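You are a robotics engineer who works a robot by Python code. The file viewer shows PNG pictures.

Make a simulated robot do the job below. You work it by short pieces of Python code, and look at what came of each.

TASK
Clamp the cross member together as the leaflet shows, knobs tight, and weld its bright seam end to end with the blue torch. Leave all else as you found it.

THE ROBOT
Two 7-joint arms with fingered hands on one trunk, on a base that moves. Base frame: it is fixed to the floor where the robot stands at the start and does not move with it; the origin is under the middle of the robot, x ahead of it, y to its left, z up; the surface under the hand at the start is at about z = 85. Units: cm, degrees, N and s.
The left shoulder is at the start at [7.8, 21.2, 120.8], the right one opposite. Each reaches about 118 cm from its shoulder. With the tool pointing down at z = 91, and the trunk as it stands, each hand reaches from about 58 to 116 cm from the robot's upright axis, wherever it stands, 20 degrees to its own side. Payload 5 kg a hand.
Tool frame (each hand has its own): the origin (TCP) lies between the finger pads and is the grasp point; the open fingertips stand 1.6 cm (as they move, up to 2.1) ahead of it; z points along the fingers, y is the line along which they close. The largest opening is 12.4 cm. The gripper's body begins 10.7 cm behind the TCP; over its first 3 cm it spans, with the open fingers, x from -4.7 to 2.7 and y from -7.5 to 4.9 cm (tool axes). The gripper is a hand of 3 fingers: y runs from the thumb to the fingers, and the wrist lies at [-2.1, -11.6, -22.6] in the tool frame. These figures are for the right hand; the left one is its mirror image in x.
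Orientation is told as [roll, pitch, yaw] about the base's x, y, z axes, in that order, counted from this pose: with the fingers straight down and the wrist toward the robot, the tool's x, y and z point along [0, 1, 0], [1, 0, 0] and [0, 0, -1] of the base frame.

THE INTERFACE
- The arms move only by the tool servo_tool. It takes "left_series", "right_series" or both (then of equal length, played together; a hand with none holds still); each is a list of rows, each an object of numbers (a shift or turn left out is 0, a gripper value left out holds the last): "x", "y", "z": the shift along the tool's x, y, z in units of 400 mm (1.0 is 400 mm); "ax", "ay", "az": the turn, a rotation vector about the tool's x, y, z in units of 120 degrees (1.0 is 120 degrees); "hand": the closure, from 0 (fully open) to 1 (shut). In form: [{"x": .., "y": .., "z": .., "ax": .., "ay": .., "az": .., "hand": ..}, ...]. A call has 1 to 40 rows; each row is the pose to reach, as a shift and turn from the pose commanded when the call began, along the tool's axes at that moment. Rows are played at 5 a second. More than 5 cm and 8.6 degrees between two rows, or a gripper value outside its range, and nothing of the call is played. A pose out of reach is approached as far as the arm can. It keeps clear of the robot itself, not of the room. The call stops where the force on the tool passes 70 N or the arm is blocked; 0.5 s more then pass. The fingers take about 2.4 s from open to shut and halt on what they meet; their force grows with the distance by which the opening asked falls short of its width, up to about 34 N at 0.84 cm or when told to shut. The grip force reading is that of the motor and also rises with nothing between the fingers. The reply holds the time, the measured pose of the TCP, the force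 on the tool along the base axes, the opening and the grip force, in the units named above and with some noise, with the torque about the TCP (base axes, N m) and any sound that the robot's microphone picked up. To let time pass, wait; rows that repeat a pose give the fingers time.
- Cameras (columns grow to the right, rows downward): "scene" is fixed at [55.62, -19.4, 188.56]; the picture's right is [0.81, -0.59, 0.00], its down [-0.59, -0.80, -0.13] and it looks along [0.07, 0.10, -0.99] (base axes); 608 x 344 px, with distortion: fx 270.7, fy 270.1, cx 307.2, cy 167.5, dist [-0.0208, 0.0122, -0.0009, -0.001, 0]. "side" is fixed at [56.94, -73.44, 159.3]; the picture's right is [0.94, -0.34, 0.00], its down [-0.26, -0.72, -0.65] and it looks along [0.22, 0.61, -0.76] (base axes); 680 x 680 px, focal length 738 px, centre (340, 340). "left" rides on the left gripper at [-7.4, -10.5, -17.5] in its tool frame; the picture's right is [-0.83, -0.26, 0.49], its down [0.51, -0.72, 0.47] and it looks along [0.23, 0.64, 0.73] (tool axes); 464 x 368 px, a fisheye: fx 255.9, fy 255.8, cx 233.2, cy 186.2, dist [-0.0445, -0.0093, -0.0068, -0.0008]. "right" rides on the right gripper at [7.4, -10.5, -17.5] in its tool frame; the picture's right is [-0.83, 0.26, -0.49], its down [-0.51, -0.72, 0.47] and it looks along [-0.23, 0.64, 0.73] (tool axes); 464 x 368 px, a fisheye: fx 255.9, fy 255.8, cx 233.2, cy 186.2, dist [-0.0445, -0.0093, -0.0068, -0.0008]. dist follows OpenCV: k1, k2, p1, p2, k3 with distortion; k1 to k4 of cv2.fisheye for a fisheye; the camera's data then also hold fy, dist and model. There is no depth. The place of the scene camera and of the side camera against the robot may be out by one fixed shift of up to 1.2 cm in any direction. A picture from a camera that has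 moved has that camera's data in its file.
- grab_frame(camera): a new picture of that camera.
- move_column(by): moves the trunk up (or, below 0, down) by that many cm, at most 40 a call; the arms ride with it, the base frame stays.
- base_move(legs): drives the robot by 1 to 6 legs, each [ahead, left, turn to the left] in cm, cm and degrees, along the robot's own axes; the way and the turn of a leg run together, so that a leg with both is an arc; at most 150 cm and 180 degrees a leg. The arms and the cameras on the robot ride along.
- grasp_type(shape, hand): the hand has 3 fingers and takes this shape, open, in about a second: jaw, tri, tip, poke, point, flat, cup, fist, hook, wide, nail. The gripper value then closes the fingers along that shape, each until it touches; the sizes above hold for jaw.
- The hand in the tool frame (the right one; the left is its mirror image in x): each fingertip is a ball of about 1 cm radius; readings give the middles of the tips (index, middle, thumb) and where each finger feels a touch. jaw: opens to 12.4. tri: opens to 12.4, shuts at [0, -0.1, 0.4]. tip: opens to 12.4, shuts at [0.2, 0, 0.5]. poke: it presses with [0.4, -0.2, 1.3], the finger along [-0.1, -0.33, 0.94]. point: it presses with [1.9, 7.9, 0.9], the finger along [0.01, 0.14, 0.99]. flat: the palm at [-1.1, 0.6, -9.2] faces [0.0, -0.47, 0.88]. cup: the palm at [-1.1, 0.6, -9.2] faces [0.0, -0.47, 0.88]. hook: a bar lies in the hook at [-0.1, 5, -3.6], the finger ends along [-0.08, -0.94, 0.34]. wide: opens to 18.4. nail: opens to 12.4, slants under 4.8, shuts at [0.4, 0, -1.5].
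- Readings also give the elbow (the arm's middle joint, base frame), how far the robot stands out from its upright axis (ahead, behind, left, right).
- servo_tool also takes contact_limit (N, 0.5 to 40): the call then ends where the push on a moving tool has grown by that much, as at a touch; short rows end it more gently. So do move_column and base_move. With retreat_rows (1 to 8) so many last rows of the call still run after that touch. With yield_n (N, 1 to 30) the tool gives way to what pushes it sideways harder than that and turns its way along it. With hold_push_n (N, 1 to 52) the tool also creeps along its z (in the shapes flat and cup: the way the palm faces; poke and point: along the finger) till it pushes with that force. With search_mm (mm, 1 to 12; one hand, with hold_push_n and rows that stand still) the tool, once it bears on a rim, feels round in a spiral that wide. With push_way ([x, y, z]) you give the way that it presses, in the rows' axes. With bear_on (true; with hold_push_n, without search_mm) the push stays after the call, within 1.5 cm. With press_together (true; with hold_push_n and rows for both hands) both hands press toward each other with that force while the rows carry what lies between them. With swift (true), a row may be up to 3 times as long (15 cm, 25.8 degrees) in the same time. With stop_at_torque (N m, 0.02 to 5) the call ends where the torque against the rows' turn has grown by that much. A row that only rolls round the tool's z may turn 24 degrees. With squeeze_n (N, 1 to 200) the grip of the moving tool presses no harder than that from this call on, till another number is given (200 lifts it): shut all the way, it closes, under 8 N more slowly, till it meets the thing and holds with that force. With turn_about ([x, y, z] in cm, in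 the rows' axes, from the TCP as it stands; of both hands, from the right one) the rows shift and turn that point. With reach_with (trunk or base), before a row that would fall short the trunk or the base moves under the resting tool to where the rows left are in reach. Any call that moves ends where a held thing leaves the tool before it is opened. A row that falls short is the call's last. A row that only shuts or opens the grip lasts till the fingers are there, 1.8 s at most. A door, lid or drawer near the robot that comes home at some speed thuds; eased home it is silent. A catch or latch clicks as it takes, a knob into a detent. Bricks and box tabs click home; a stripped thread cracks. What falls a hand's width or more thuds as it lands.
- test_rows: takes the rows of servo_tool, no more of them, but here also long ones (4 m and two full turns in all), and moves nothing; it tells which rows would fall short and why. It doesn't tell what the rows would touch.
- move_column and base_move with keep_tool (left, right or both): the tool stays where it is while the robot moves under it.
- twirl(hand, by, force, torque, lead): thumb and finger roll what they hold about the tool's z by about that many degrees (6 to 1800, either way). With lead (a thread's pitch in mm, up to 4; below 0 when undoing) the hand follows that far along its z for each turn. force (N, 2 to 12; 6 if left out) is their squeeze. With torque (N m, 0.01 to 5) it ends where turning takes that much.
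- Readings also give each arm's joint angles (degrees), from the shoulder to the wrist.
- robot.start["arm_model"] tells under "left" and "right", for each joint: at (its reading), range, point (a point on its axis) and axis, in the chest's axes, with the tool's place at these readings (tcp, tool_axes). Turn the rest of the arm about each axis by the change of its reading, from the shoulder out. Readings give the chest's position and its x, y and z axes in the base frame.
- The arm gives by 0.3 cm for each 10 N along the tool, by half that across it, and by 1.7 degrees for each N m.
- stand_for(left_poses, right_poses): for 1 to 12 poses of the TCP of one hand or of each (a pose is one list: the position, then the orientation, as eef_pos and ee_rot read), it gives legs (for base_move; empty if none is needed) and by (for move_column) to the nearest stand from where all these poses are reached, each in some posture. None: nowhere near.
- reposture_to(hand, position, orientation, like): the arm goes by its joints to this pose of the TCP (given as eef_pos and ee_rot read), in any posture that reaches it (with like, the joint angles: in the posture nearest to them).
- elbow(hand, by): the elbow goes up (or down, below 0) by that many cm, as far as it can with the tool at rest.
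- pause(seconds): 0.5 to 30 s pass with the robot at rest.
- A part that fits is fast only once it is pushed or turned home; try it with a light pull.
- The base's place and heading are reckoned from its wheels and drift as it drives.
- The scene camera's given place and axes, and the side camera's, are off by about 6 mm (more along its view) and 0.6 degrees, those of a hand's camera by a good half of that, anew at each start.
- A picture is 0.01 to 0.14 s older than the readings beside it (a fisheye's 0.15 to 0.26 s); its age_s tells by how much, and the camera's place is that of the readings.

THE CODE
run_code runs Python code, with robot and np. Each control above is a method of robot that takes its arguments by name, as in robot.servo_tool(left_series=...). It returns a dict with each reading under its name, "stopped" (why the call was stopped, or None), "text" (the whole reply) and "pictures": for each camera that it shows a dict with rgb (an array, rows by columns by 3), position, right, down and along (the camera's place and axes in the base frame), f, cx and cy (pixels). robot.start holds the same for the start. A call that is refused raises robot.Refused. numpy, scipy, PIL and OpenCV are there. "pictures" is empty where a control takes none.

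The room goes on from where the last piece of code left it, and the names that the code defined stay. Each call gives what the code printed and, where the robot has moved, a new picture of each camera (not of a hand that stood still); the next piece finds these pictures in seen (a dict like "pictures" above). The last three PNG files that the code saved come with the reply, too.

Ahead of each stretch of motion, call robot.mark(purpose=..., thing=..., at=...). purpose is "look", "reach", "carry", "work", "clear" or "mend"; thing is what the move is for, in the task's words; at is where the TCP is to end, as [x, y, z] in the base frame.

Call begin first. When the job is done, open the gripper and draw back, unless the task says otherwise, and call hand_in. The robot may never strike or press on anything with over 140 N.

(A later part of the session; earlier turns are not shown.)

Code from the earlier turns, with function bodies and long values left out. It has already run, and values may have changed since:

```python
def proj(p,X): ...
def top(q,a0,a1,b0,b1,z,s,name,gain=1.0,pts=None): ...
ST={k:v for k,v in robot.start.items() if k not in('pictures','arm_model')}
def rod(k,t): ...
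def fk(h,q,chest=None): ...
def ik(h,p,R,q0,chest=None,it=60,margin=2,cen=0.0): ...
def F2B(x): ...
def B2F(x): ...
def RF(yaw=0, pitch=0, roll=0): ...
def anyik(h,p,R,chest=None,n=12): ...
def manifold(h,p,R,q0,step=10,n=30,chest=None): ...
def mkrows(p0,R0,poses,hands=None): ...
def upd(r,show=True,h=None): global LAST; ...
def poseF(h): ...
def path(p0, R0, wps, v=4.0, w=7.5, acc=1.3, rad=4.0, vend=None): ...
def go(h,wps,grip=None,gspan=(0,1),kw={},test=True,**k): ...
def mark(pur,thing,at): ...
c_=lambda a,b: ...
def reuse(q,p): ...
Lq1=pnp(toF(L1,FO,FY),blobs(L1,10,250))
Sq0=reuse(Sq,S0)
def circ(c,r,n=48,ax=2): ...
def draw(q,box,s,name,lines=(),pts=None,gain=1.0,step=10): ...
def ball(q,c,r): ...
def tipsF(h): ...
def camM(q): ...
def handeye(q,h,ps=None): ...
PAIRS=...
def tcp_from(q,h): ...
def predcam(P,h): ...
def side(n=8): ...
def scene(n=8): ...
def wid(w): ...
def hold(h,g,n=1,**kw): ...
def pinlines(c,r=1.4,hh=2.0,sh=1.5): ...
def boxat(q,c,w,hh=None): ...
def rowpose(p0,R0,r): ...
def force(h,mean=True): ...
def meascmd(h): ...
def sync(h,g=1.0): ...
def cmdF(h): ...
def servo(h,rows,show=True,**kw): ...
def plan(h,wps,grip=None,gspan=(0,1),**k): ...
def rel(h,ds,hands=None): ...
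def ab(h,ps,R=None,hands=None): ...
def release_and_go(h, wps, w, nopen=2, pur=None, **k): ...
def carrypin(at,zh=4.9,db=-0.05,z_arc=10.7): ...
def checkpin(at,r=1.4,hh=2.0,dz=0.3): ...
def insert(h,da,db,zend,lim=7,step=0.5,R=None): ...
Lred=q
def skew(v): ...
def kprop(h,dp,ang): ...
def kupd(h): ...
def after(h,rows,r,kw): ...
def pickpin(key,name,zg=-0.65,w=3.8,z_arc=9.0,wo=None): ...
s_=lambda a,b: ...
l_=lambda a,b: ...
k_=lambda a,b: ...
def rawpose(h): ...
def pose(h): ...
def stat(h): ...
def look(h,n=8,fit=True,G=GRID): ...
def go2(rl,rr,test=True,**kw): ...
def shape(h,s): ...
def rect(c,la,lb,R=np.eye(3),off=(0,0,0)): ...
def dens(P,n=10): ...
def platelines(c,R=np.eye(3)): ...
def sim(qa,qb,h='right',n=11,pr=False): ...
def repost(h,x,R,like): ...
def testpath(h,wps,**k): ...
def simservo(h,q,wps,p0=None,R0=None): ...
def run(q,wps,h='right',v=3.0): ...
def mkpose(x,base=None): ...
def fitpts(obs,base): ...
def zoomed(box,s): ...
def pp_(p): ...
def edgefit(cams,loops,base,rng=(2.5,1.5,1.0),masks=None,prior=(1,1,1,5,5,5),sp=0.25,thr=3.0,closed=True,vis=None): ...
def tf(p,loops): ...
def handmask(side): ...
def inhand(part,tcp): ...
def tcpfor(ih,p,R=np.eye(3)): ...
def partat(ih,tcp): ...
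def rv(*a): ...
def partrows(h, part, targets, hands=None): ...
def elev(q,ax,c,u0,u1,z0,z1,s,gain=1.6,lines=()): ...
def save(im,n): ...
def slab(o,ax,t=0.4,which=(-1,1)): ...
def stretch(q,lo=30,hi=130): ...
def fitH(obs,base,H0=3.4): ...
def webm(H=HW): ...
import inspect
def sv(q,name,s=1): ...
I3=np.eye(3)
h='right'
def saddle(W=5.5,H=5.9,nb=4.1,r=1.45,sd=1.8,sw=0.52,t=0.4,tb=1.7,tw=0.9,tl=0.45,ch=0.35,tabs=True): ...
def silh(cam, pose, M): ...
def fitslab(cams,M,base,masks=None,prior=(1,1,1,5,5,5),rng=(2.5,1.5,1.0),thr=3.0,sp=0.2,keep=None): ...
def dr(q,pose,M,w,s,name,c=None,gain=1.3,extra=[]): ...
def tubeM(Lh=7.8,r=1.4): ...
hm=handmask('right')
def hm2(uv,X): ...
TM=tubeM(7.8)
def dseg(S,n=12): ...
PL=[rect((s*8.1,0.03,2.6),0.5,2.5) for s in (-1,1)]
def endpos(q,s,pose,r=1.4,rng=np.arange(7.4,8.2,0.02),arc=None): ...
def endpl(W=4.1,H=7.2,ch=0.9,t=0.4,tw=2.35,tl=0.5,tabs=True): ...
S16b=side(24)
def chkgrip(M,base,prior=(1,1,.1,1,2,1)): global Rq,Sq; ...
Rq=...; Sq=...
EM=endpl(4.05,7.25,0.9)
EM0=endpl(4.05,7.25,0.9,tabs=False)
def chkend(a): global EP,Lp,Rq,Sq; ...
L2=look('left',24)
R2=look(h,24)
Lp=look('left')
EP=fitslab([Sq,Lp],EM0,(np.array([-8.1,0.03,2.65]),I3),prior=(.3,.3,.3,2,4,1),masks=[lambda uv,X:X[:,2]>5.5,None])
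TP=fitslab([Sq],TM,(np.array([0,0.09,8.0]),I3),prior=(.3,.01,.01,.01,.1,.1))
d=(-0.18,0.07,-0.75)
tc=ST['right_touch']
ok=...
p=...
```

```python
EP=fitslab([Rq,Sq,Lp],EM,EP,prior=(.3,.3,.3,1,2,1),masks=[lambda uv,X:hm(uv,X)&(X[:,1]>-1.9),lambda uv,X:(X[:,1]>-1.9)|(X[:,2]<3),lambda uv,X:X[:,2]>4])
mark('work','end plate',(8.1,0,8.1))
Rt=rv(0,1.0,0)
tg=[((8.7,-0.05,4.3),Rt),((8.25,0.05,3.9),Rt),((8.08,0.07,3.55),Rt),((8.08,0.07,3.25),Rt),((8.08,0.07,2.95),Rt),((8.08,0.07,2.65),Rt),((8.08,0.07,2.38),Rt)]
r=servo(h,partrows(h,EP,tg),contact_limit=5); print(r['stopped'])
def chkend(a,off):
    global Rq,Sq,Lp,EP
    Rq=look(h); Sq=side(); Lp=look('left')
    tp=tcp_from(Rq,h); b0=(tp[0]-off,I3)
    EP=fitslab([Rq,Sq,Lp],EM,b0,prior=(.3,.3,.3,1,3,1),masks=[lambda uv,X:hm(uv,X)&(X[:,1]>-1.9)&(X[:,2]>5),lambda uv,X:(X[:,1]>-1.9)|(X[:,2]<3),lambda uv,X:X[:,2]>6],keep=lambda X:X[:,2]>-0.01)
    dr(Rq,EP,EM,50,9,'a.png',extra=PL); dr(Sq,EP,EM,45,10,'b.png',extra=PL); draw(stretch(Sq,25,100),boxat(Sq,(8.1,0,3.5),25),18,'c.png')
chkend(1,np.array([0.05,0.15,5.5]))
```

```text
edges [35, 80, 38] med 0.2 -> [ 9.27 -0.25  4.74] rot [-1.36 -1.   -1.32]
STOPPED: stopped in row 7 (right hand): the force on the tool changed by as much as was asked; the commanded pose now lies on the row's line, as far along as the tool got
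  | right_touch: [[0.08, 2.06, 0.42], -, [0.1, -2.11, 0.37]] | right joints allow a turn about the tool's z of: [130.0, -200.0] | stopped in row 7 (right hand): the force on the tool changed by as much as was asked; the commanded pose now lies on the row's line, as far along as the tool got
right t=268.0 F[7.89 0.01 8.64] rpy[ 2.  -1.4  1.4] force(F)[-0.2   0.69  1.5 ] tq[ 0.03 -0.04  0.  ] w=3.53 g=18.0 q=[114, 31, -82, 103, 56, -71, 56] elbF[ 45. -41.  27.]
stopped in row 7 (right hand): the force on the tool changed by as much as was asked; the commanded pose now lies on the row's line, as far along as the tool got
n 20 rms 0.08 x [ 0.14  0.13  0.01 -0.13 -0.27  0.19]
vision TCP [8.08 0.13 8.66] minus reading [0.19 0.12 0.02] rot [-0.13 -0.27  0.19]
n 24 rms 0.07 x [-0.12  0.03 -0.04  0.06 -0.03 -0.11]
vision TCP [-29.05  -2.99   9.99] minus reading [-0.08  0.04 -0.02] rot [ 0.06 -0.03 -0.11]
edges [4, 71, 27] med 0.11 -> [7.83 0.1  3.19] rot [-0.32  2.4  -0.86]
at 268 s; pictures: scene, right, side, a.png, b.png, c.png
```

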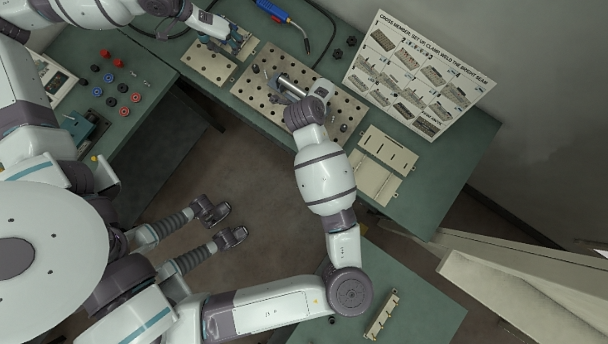

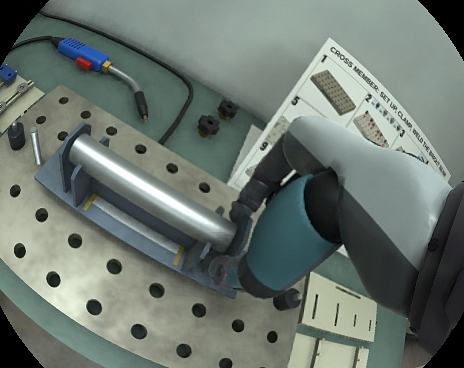

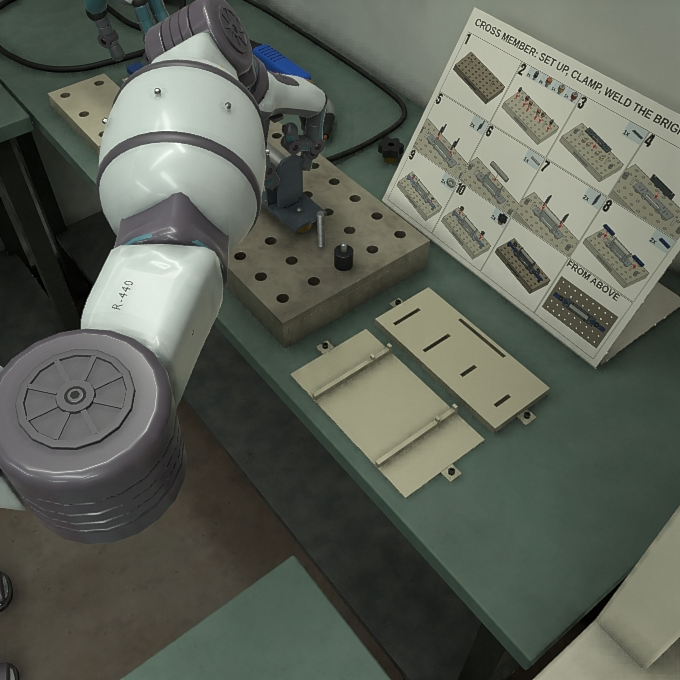

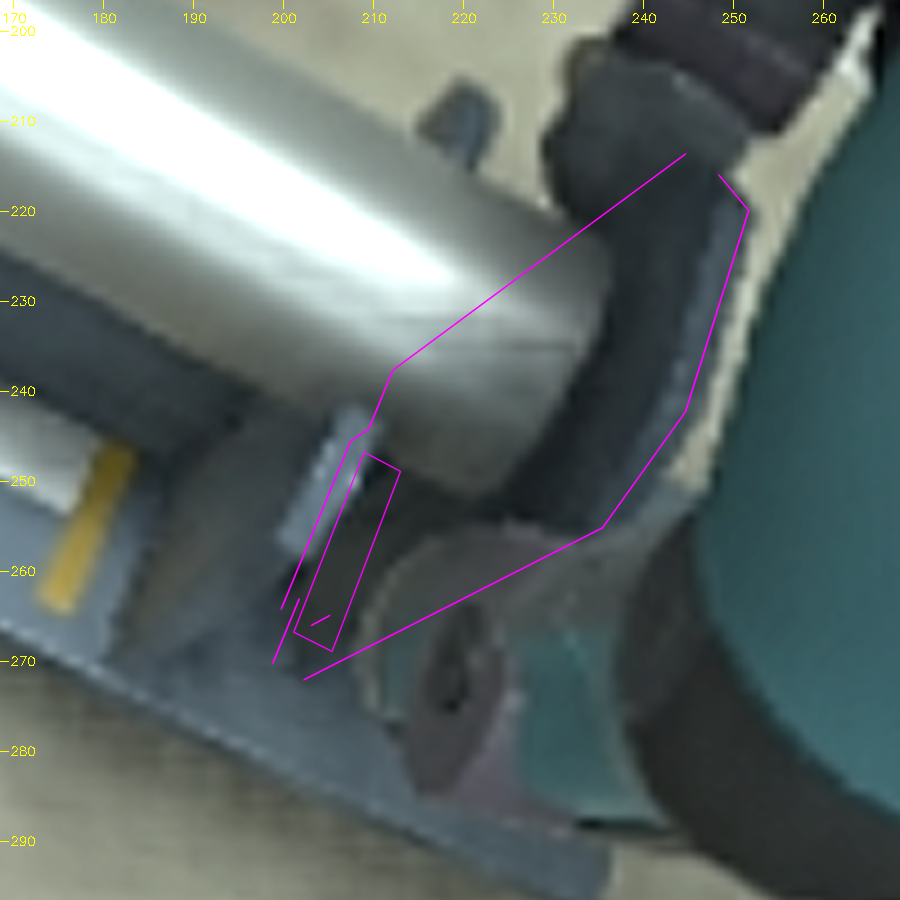

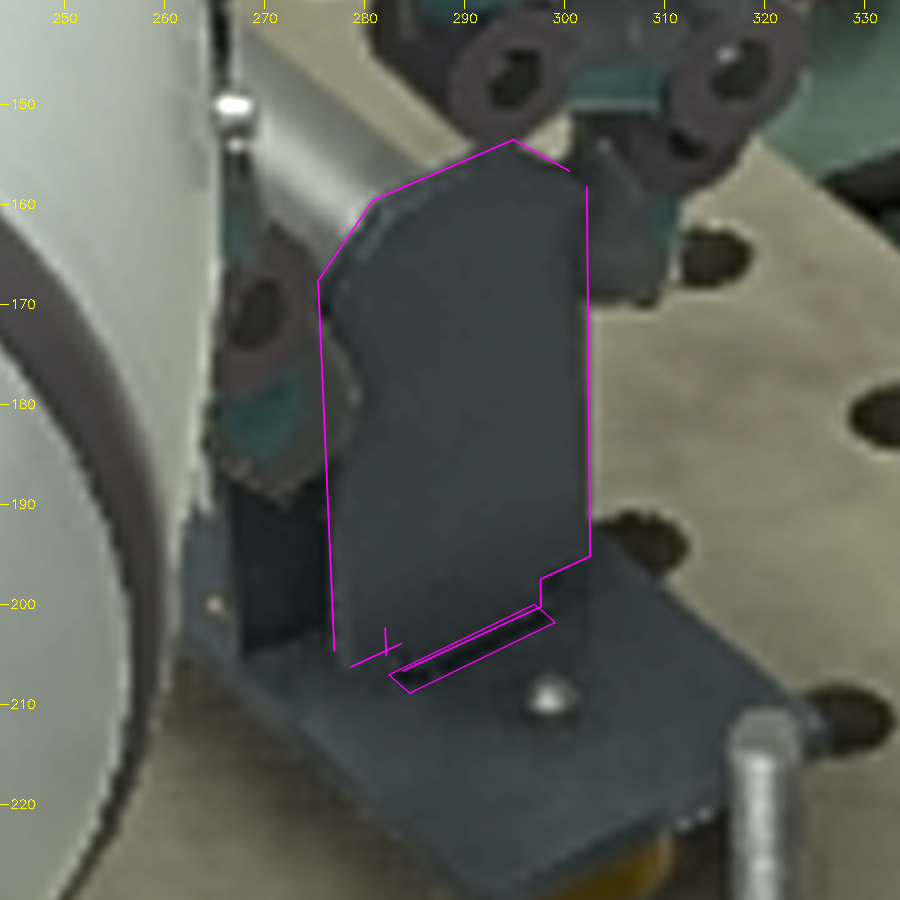

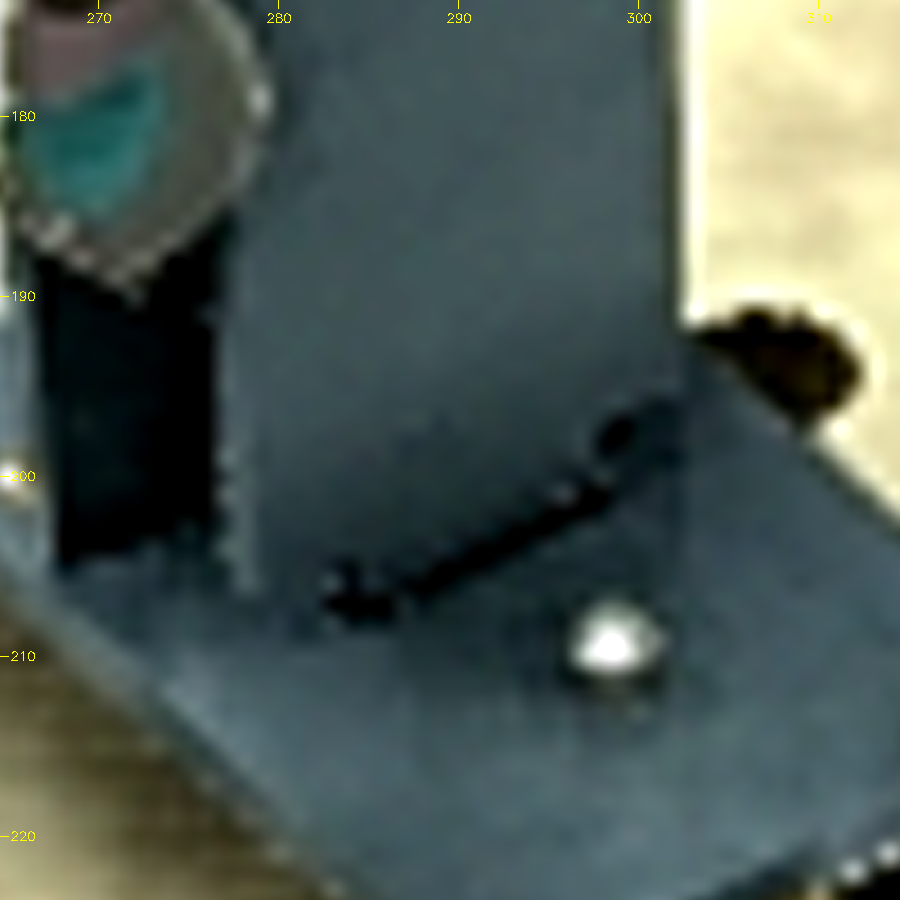

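```python
Rt=rv(0,0.8,0)
P0=(np.array([7.85,0.1,3.1]),rv(0,2.0,0))
tg=[((7.9,0.1,3.4),rv(0,1.5,0)),((8.1,0.06,3.4),Rt),((8.1,0.06,3.15),Rt),((8.1,0.06,2.9),Rt),((8.1,0.06,2.68),Rt),((8.1,0.06,2.5),Rt)]
r=servo(h,partrows(h,P0,tg),contact_limit=7); print(r['stopped'])
chkend(1,np.array([0.05,0.1,5.5]))
```

```text
| right_touch: [[0.07, 2.07, 0.53], -, [0.03, -2.12, 0.35]] | right joints allow a turn about the tool's z of: [130.0, -200.0]
right t=269.4 F[ 8.25 -0.01  7.93] rpy[ 0.9 -1.5  1.4] force(F)[0.28 0.54 3.2 ] tq[-0.03  0.01 -0.02] w=3.53 g=18.4 q=[114, 30, -82, 103, 55, -72, 56] elbF[ 44. -41.  26.]
None
n 20 rms 0.08 x [-0.04  0.08  0.29 -0.17 -0.26  0.21]
vision TCP [8.25 0.04 8.22] minus reading [-0.01  0.05  0.29] rot [-0.17 -0.26  0.21]
n 24 rms 0.09 x [-0.12  0.07 -0.01 -0.07 -0.02 -0.1 ]
vision TCP [-29.05  -2.99  10.  ] minus reading [-0.09  0.04 -0.02] rot [-0.07 -0.02 -0.1 ]
edges [5, 63, 27] med 0.13 -> [7.86 0.14 2.67] rot [ 1.16  3.67 -0.56]
at 269 s; pictures: scene, right, side, a.png, b.png, c.png
```

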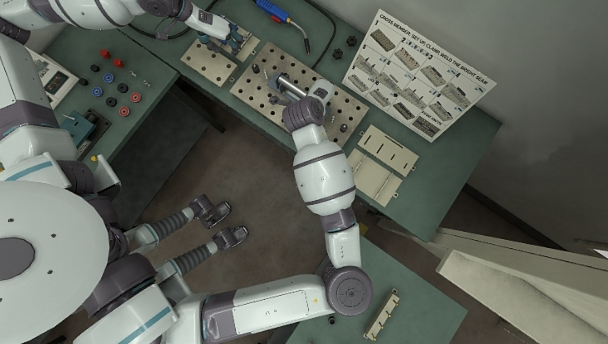

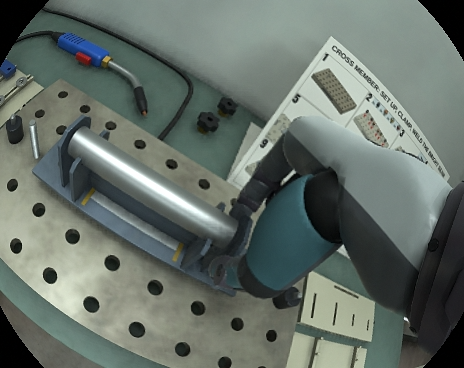

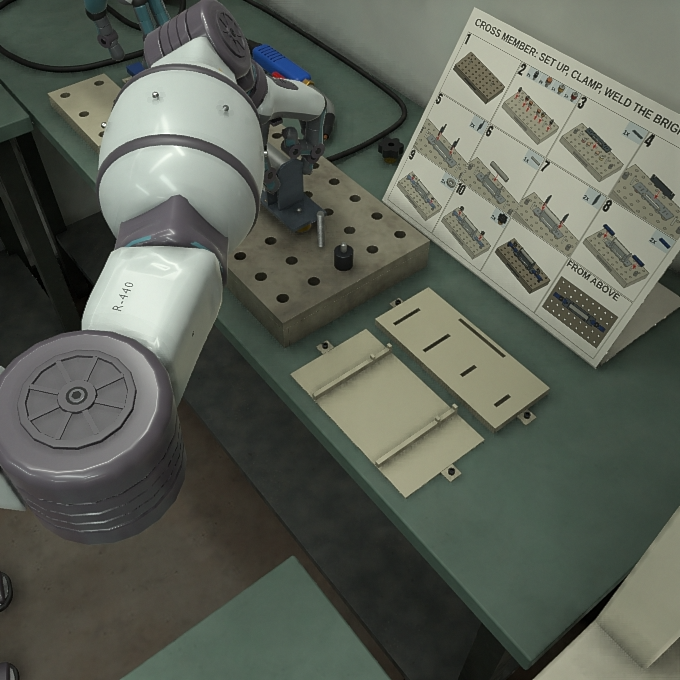

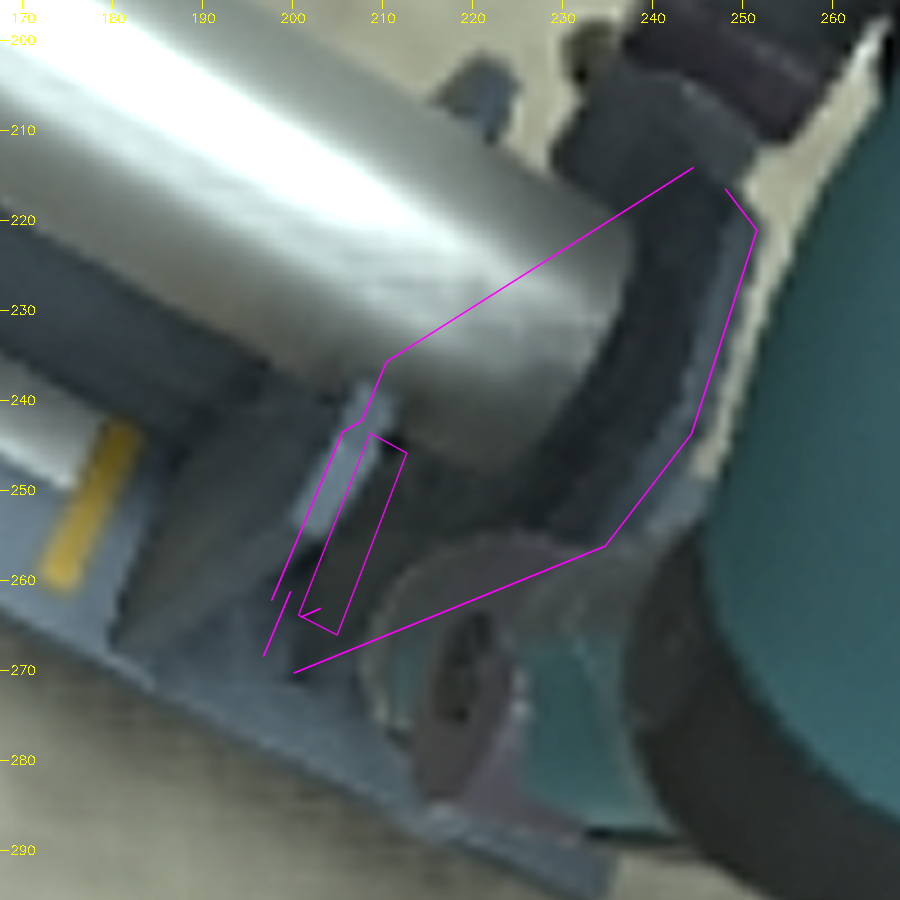

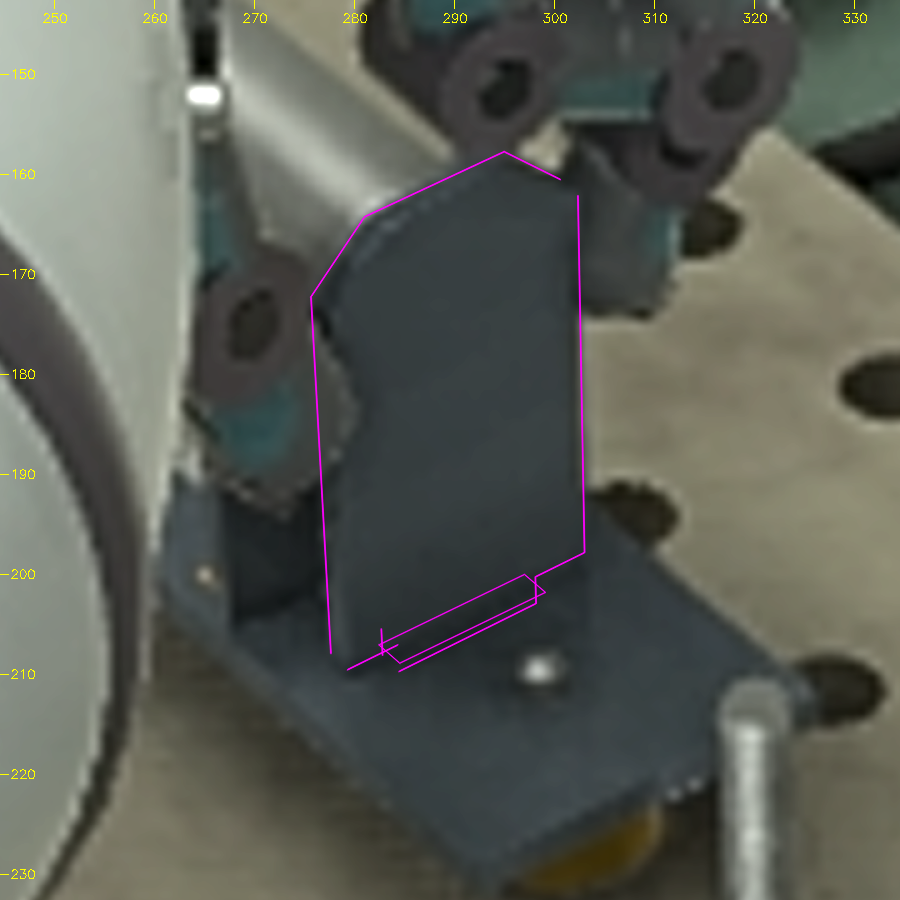

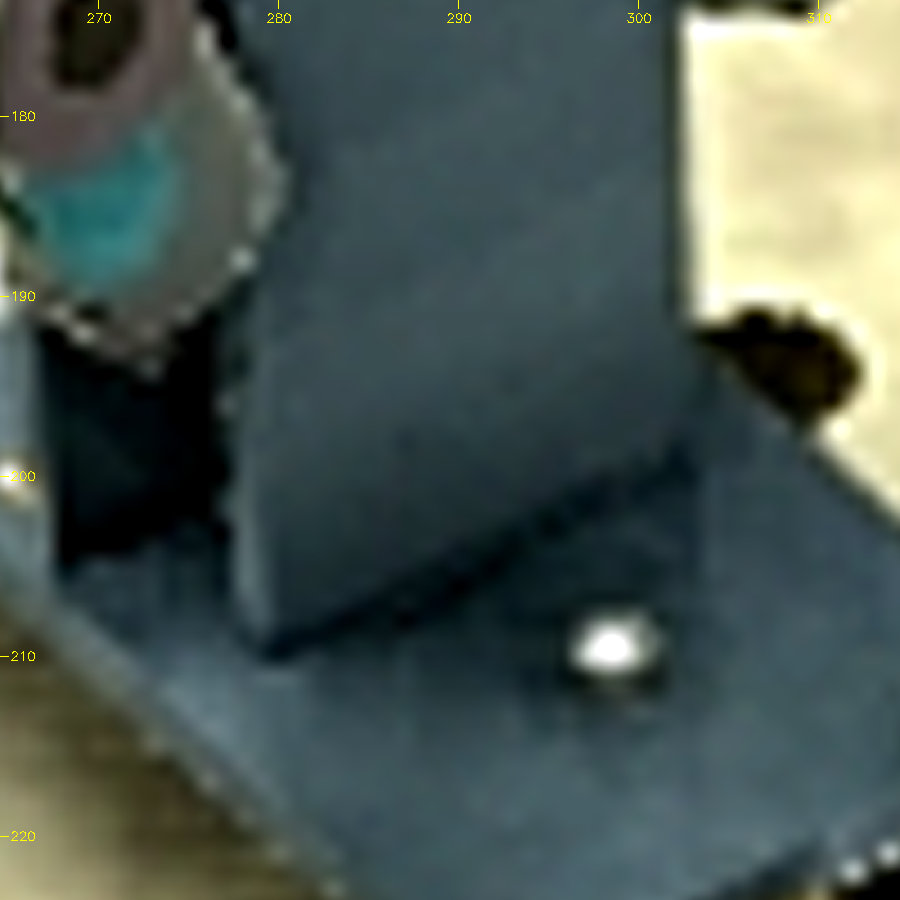

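```python
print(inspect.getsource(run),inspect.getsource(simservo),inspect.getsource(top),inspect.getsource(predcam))
for nm in ['Lq0','Lq1','Lk','Lred','Rq1']:
    q=globals()[nm]; print(nm,np.round(q['position'],1),proj(q,np.array([-42,7,-2.6])))
best=sorted([(np.linalg.norm(np.array(q['position'])-[-42,7,-2.6]),i,proj(q,np.array([-42,7,-2.6]))) for i,(q,_) in enumerate(PAIRS['left'])],key=lambda t:t[0])
print(best[:30])
draw(S16b,boxat(S16b,(-40,7,-3),60,45),9,'a.png',gain=1.3)
q=PAIRS['right'][-9][0]
for i in range(-16,0): print(i,tcp_from(PAIRS['right'][i][0],'right')[0])
```

```text
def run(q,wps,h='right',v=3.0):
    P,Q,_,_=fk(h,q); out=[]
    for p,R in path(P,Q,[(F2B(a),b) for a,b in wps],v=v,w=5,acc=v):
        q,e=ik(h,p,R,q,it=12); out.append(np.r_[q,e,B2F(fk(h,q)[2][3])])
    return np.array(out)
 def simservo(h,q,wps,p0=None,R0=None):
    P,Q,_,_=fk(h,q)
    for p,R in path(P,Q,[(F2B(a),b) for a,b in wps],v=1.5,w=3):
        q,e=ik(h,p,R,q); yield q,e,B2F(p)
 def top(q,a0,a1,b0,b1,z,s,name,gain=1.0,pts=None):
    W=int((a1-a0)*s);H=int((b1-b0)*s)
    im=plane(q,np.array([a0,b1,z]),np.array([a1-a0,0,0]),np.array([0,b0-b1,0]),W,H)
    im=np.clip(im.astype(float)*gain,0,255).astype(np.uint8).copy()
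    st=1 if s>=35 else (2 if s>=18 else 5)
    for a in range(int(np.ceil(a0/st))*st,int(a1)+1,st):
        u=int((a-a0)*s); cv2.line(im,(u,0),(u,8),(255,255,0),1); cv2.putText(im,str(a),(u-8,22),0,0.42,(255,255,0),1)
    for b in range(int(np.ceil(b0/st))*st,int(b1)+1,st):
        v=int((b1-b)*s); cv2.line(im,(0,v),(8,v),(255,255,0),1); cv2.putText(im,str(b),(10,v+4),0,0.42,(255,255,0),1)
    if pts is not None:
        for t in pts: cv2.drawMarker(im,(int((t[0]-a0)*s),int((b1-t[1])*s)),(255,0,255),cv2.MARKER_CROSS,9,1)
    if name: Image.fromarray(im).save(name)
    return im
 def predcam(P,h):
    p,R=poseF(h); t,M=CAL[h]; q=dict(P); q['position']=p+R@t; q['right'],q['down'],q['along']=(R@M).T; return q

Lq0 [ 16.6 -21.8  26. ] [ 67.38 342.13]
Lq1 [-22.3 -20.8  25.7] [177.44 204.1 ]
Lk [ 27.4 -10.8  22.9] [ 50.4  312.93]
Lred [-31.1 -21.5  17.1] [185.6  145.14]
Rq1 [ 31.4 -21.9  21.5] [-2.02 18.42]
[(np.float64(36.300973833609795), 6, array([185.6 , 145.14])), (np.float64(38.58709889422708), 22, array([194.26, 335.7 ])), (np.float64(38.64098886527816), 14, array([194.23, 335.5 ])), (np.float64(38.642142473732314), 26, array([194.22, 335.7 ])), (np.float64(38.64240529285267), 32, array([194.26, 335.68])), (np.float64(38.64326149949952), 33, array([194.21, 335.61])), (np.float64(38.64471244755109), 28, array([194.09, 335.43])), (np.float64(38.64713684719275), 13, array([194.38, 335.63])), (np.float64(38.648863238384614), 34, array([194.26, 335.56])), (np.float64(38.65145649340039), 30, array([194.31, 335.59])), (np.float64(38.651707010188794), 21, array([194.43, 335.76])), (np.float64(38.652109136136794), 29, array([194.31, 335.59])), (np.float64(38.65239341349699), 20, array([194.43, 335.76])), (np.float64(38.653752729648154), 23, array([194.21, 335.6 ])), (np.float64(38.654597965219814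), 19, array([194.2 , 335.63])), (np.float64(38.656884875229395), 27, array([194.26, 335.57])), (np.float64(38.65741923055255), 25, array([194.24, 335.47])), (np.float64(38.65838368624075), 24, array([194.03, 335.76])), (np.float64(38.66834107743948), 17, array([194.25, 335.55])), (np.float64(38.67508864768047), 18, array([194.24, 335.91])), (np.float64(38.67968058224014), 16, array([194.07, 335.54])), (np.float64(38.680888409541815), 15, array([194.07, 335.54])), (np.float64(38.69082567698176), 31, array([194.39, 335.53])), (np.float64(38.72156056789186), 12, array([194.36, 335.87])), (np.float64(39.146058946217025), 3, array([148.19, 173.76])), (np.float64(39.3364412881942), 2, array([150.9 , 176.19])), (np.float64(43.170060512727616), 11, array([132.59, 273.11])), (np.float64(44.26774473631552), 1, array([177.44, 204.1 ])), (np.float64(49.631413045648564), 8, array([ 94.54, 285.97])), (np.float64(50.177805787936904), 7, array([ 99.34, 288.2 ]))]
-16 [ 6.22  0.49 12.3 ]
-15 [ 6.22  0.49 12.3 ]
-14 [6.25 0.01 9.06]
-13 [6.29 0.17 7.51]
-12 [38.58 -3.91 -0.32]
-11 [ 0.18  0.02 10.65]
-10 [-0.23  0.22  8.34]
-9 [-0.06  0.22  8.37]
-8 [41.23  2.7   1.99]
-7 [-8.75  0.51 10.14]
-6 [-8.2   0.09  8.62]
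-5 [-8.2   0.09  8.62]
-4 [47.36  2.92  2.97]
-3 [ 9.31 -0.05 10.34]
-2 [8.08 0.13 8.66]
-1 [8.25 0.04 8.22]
at 269 s; pictures: a.png
```

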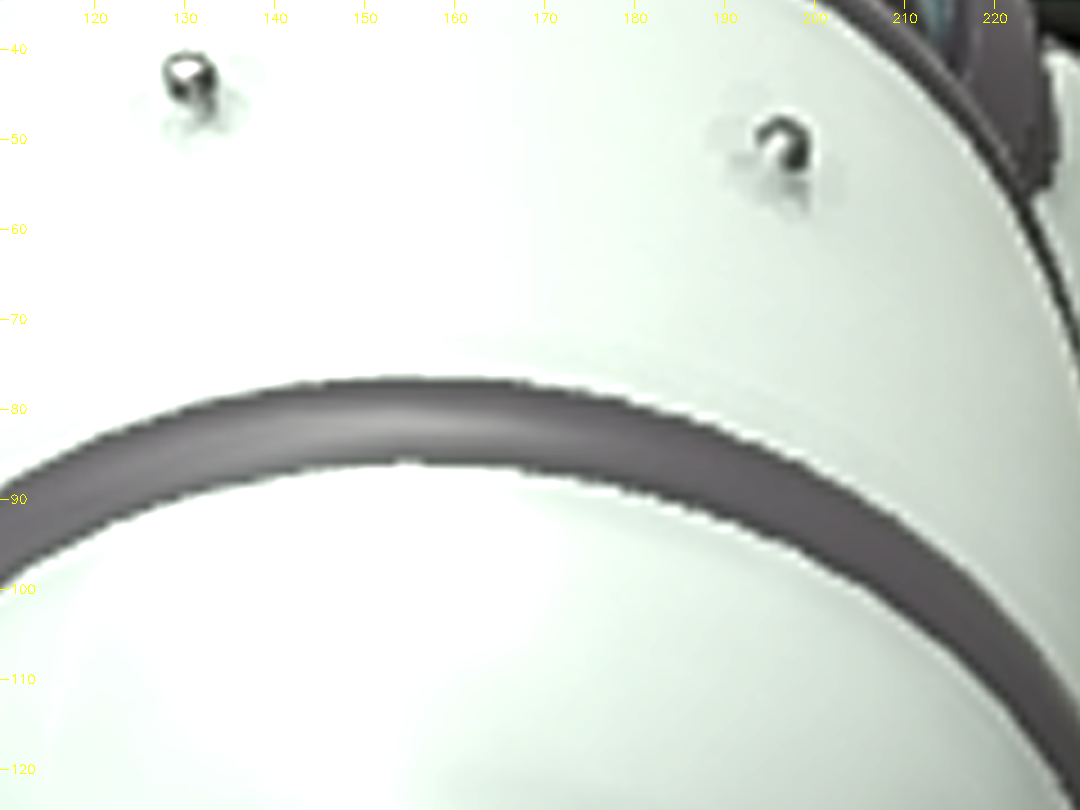

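```python
qR=np.array(ST['right_joint angles'],float); qL=np.array(ST['left_joint angles'],float)
for P,yw in [((40,-2,12),45),((38,-4,12),55),((36,0,12),50),((42,-6,14),50)]:
    o=run(qR,[((8.2,0,14),RF(0)),(P,RF(yw))]); print(P,yw,o[-1].round(1),o[:,7].max().round(2))
print(robot.start['arm_model']['right'] if False else [j['range'] for j in robot.start['arm_model']['right']['joints']] if 'joints' in robot.start['arm_model']['right'] else robot.start['arm_model']['right'].keys())
draw(Lred,boxat(Lred,(-41,7,-3),70,55),7,'a.png',gain=1.1)
draw(Lp,(110,270,280,368),7,'b.png',gain=1.1)
q=PAIRS['right'][-7][0]; draw(q,(0,60,130,190),7,'c.png',gain=1.1);
```

```text
(40, -2, 12) 45 [111.6  47.3 -70.9  76.1 103.2 -71.1 -37.3   0.   53.1 -52.1  26.5] 0.0
(38, -4, 12) 55 [111.   47.3 -70.2  77.6 107.1 -74.9 -45.3   0.   53.1 -52.2  26.2] 0.0
(36, 0, 12) 50 [111.9  43.  -70.9  74.1 103.7 -72.5 -40.    0.   51.3 -49.   26.4] 0.0
(42, -6, 14) 50 [112.   51.2 -69.7  78.8 107.  -75.1 -42.5   0.   54.7 -55.   27.2] 0.0
dict_keys(['at', 'range', 'point', 'axis', 'slides', 'tcp', 'tool_axes'])
at 269 s; pictures: a.png, b.png, c.png
```

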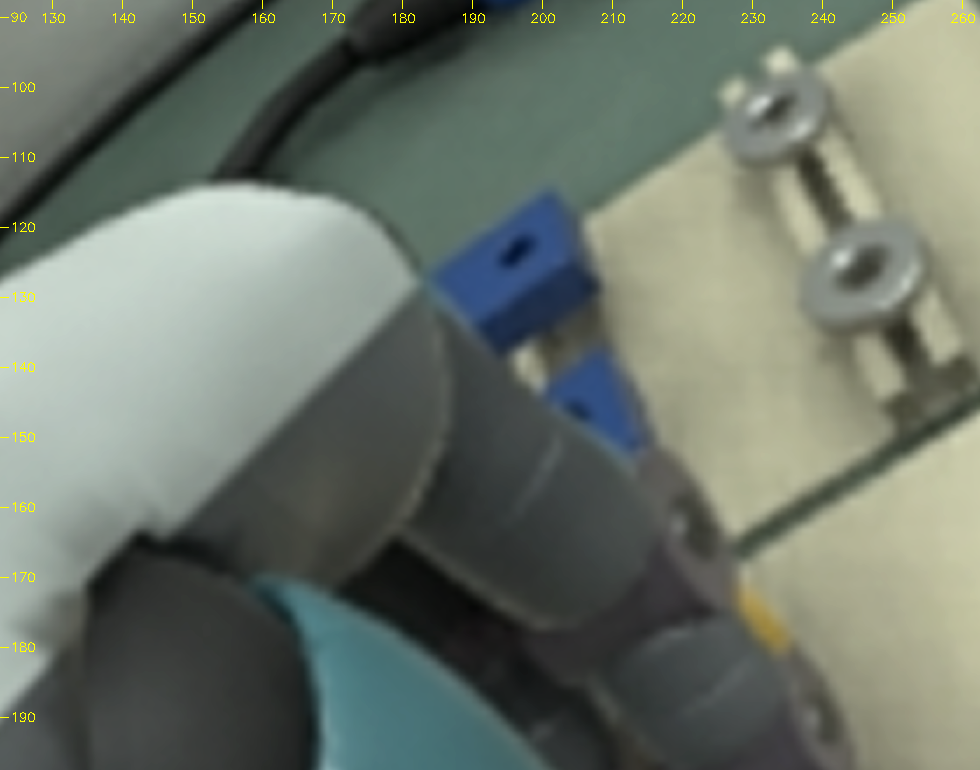

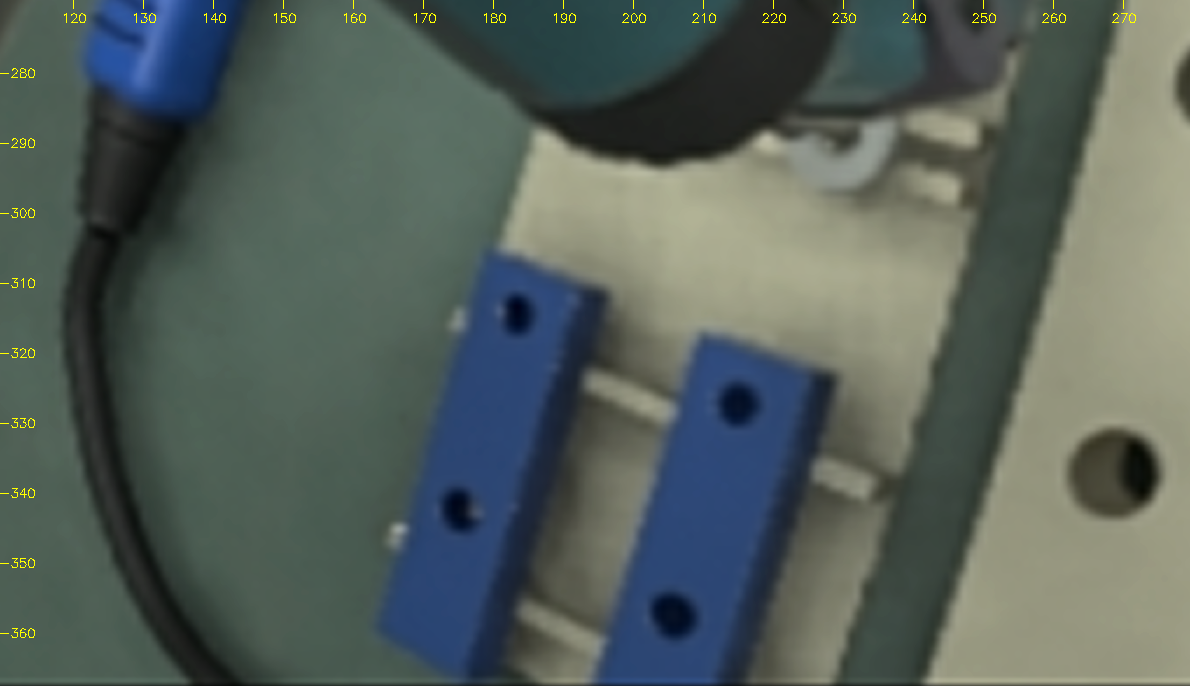

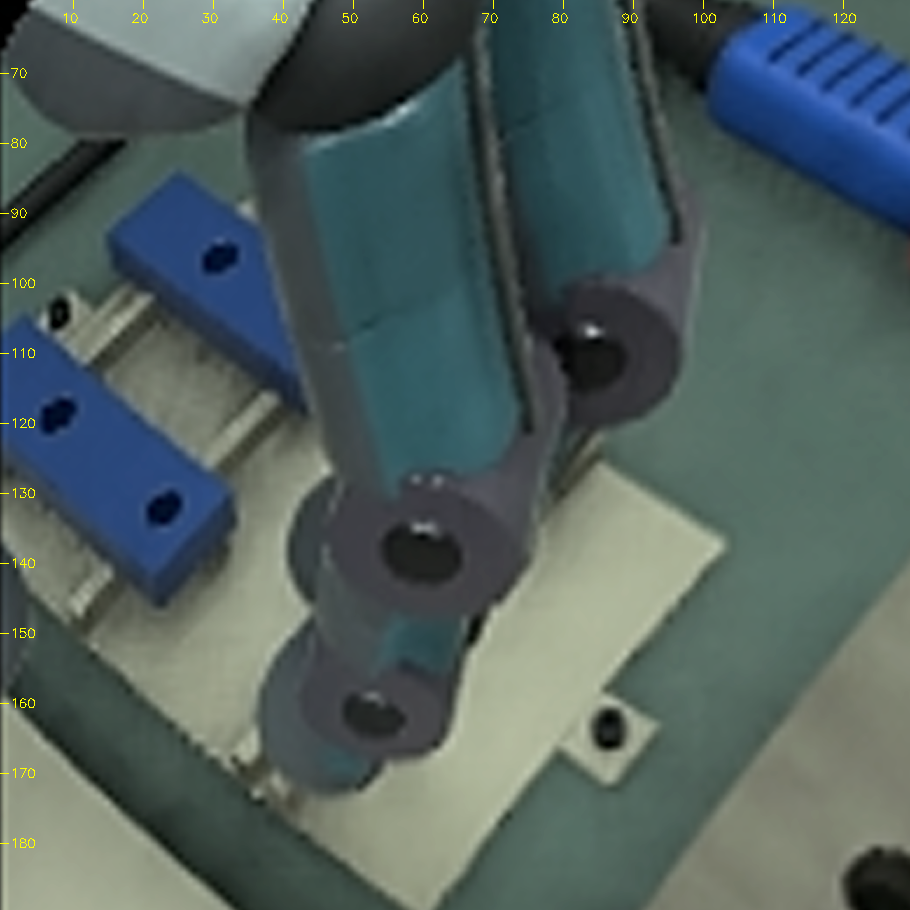

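```python
def strapM(L0=-4.0,L1=6.3,W=2.7,Tk=1.2,rs=0.5,rh=0.45):
    # origin: stud hole on the top face; +x toward the heel
    o=[(L0,-W/2),(L1,-W/2),(L1,W/2),(L0,W/2)]
    S=[np.array([(x,y,z) for x,y in o]) for z in (-Tk,0)]
    def M(c,pose):
        s=silh(c,pose,S); cc=(np.array(c['position'])-pose[0])@pose[1]
        for x,r in((0,rs),(5,rh)):
            P=circ((x,0,0),r,n=12); s+=[np.array([P[i],P[(i+1)%len(P)]]) for i in range(len(P)) if np.linalg.norm(P[i]-P[(i+1)%len(P)])>1e-6]
        return s
    return M
STM=strapM()
q7=PAIRS['right'][-7][0]
for b in (4.03,10.0):
    P=fitslab([Lp,Sq0,Lq1],STM,(np.array([-44.5,b,-2.55]),I3),prior=(1,1,.3,.2,.2,3),masks=[None,None,handmask('left')])
    globals()['ST%d'%(1 if b>5 else 2)]=P
draw(Lp,(150,290,250,368),11,'a.png',lines=tf(ST1,dseg(STM(Lp,ST1)))+tf(ST2,dseg(STM(Lp,ST2))))
draw(Sq0,boxat(Sq0,(-41,7,-3),50,35),11,'b.png',lines=tf(ST1,STM(Sq0,ST1))+tf(ST2,STM(Sq0,ST2)))
draw(Lq1,boxat(Lq1,(-41,7,-3),50,40),11,'c.png',lines=tf(ST1,dseg(STM(Lq1,ST1)))+tf(ST2,dseg(STM(Lq1,ST2))))
o=run(qL,[((-43.3,10,3),RF(0)),((-43.3,10,-2.6),RF(0))],h='left'); print(o[-1].round(1),o[:,7].max()); q1=o[-1,:7]
o=run(q1,[((-43.3,10,14),RF(0)),((16.2,0,14),RF(0)),((16.2,0,3.7),RF(0))],h='left'); print(o[-1].round(1),o[:,7].max()); q1=o[-1,:7]
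o=run(q1,[((16.2,0,14),RF(0)),((-43.3,4,14),RF(0)),((-43.3,4,-2.6),RF(0))],h='left'); print(o[-1].round(1),o[:,7].max()); q1=o[-1,:7]
o=run(q1,[((-43.3,4,6),RF(0)),((-30,2,10),RF(-90)),((-16.2,0,10),RF(-179.9)),((-16.2,0,3.7),RF(-179.9))],h='left'); print(o[::6].round(1),o[-1].round(1),o[:,7].max()); q1=o[-1,:7]
print(robot.start['arm_model']['left']['range'])
```

```text
edges [104, 63, 0] med 0.16 -> [-44.57   4.04  -2.59] rot [0.01 0.25 0.02]
edges [138, 109, 0] med 0.19 -> [-44.73  10.18  -2.75] rot [-0.02 -0.63 -0.41]
[ 123.7   80.6 -107.   102.    58.2  -50.8   53.1    0.   -70.   -37.    30.1] 0.0002577098180461004
[ 125.    22.6 -101.5   96.7   56.3  -82.7   97.     0.   -29.5  -14.2   33.7] 0.03480578333003723
[ 125.6   86.4 -109.1  111.4   54.3  -53.1   56.9    0.   -72.3  -41.4   29.8] 0.00028912930513021445
[[ 127.6   87.1 -107.4  112.1   57.   -56.    54.5    0.   -72.6  -41.9   30.1]
 [ 131.9   87.6 -103.6  111.    74.5  -54.3   26.3    0.   -72.7  -42.1   30.7]
 [ 132.    83.8 -102.7  105.4   98.9  -52.8  -13.     0.   -71.4  -39.4   31.4]
 [ 130.5   76.8 -100.6   98.   118.5  -62.2  -47.     0.   -68.3  -34.5   32.4]
 [ 128.3   67.6  -98.6   90.4  128.3  -76.5  -72.8    0.   -63.3  -28.6   33. ]
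 [ 126.8   57.6  -97.6   84.2  130.8  -91.3  -94.     0.   -56.9  -23.2   33.3]
 [ 126.2   47.9  -97.5   80.4  128.1 -104.6 -113.9    0.   -50.   -19.    33.8]] [ 122.2   44.1  -99.    79.7  123.  -105.2 -124.5    0.   -47.   -17.6   31.3] 0.0335067514278978
[[-66.0, 170.0], [-23.0, 147.0], [-147.0, 147.0], [2.0, 144.0], [-164.0, 164.0], [-115.0, 115.0], [-172.0, 172.0]]
at 269 s; pictures: a.png, b.png, c.png
```

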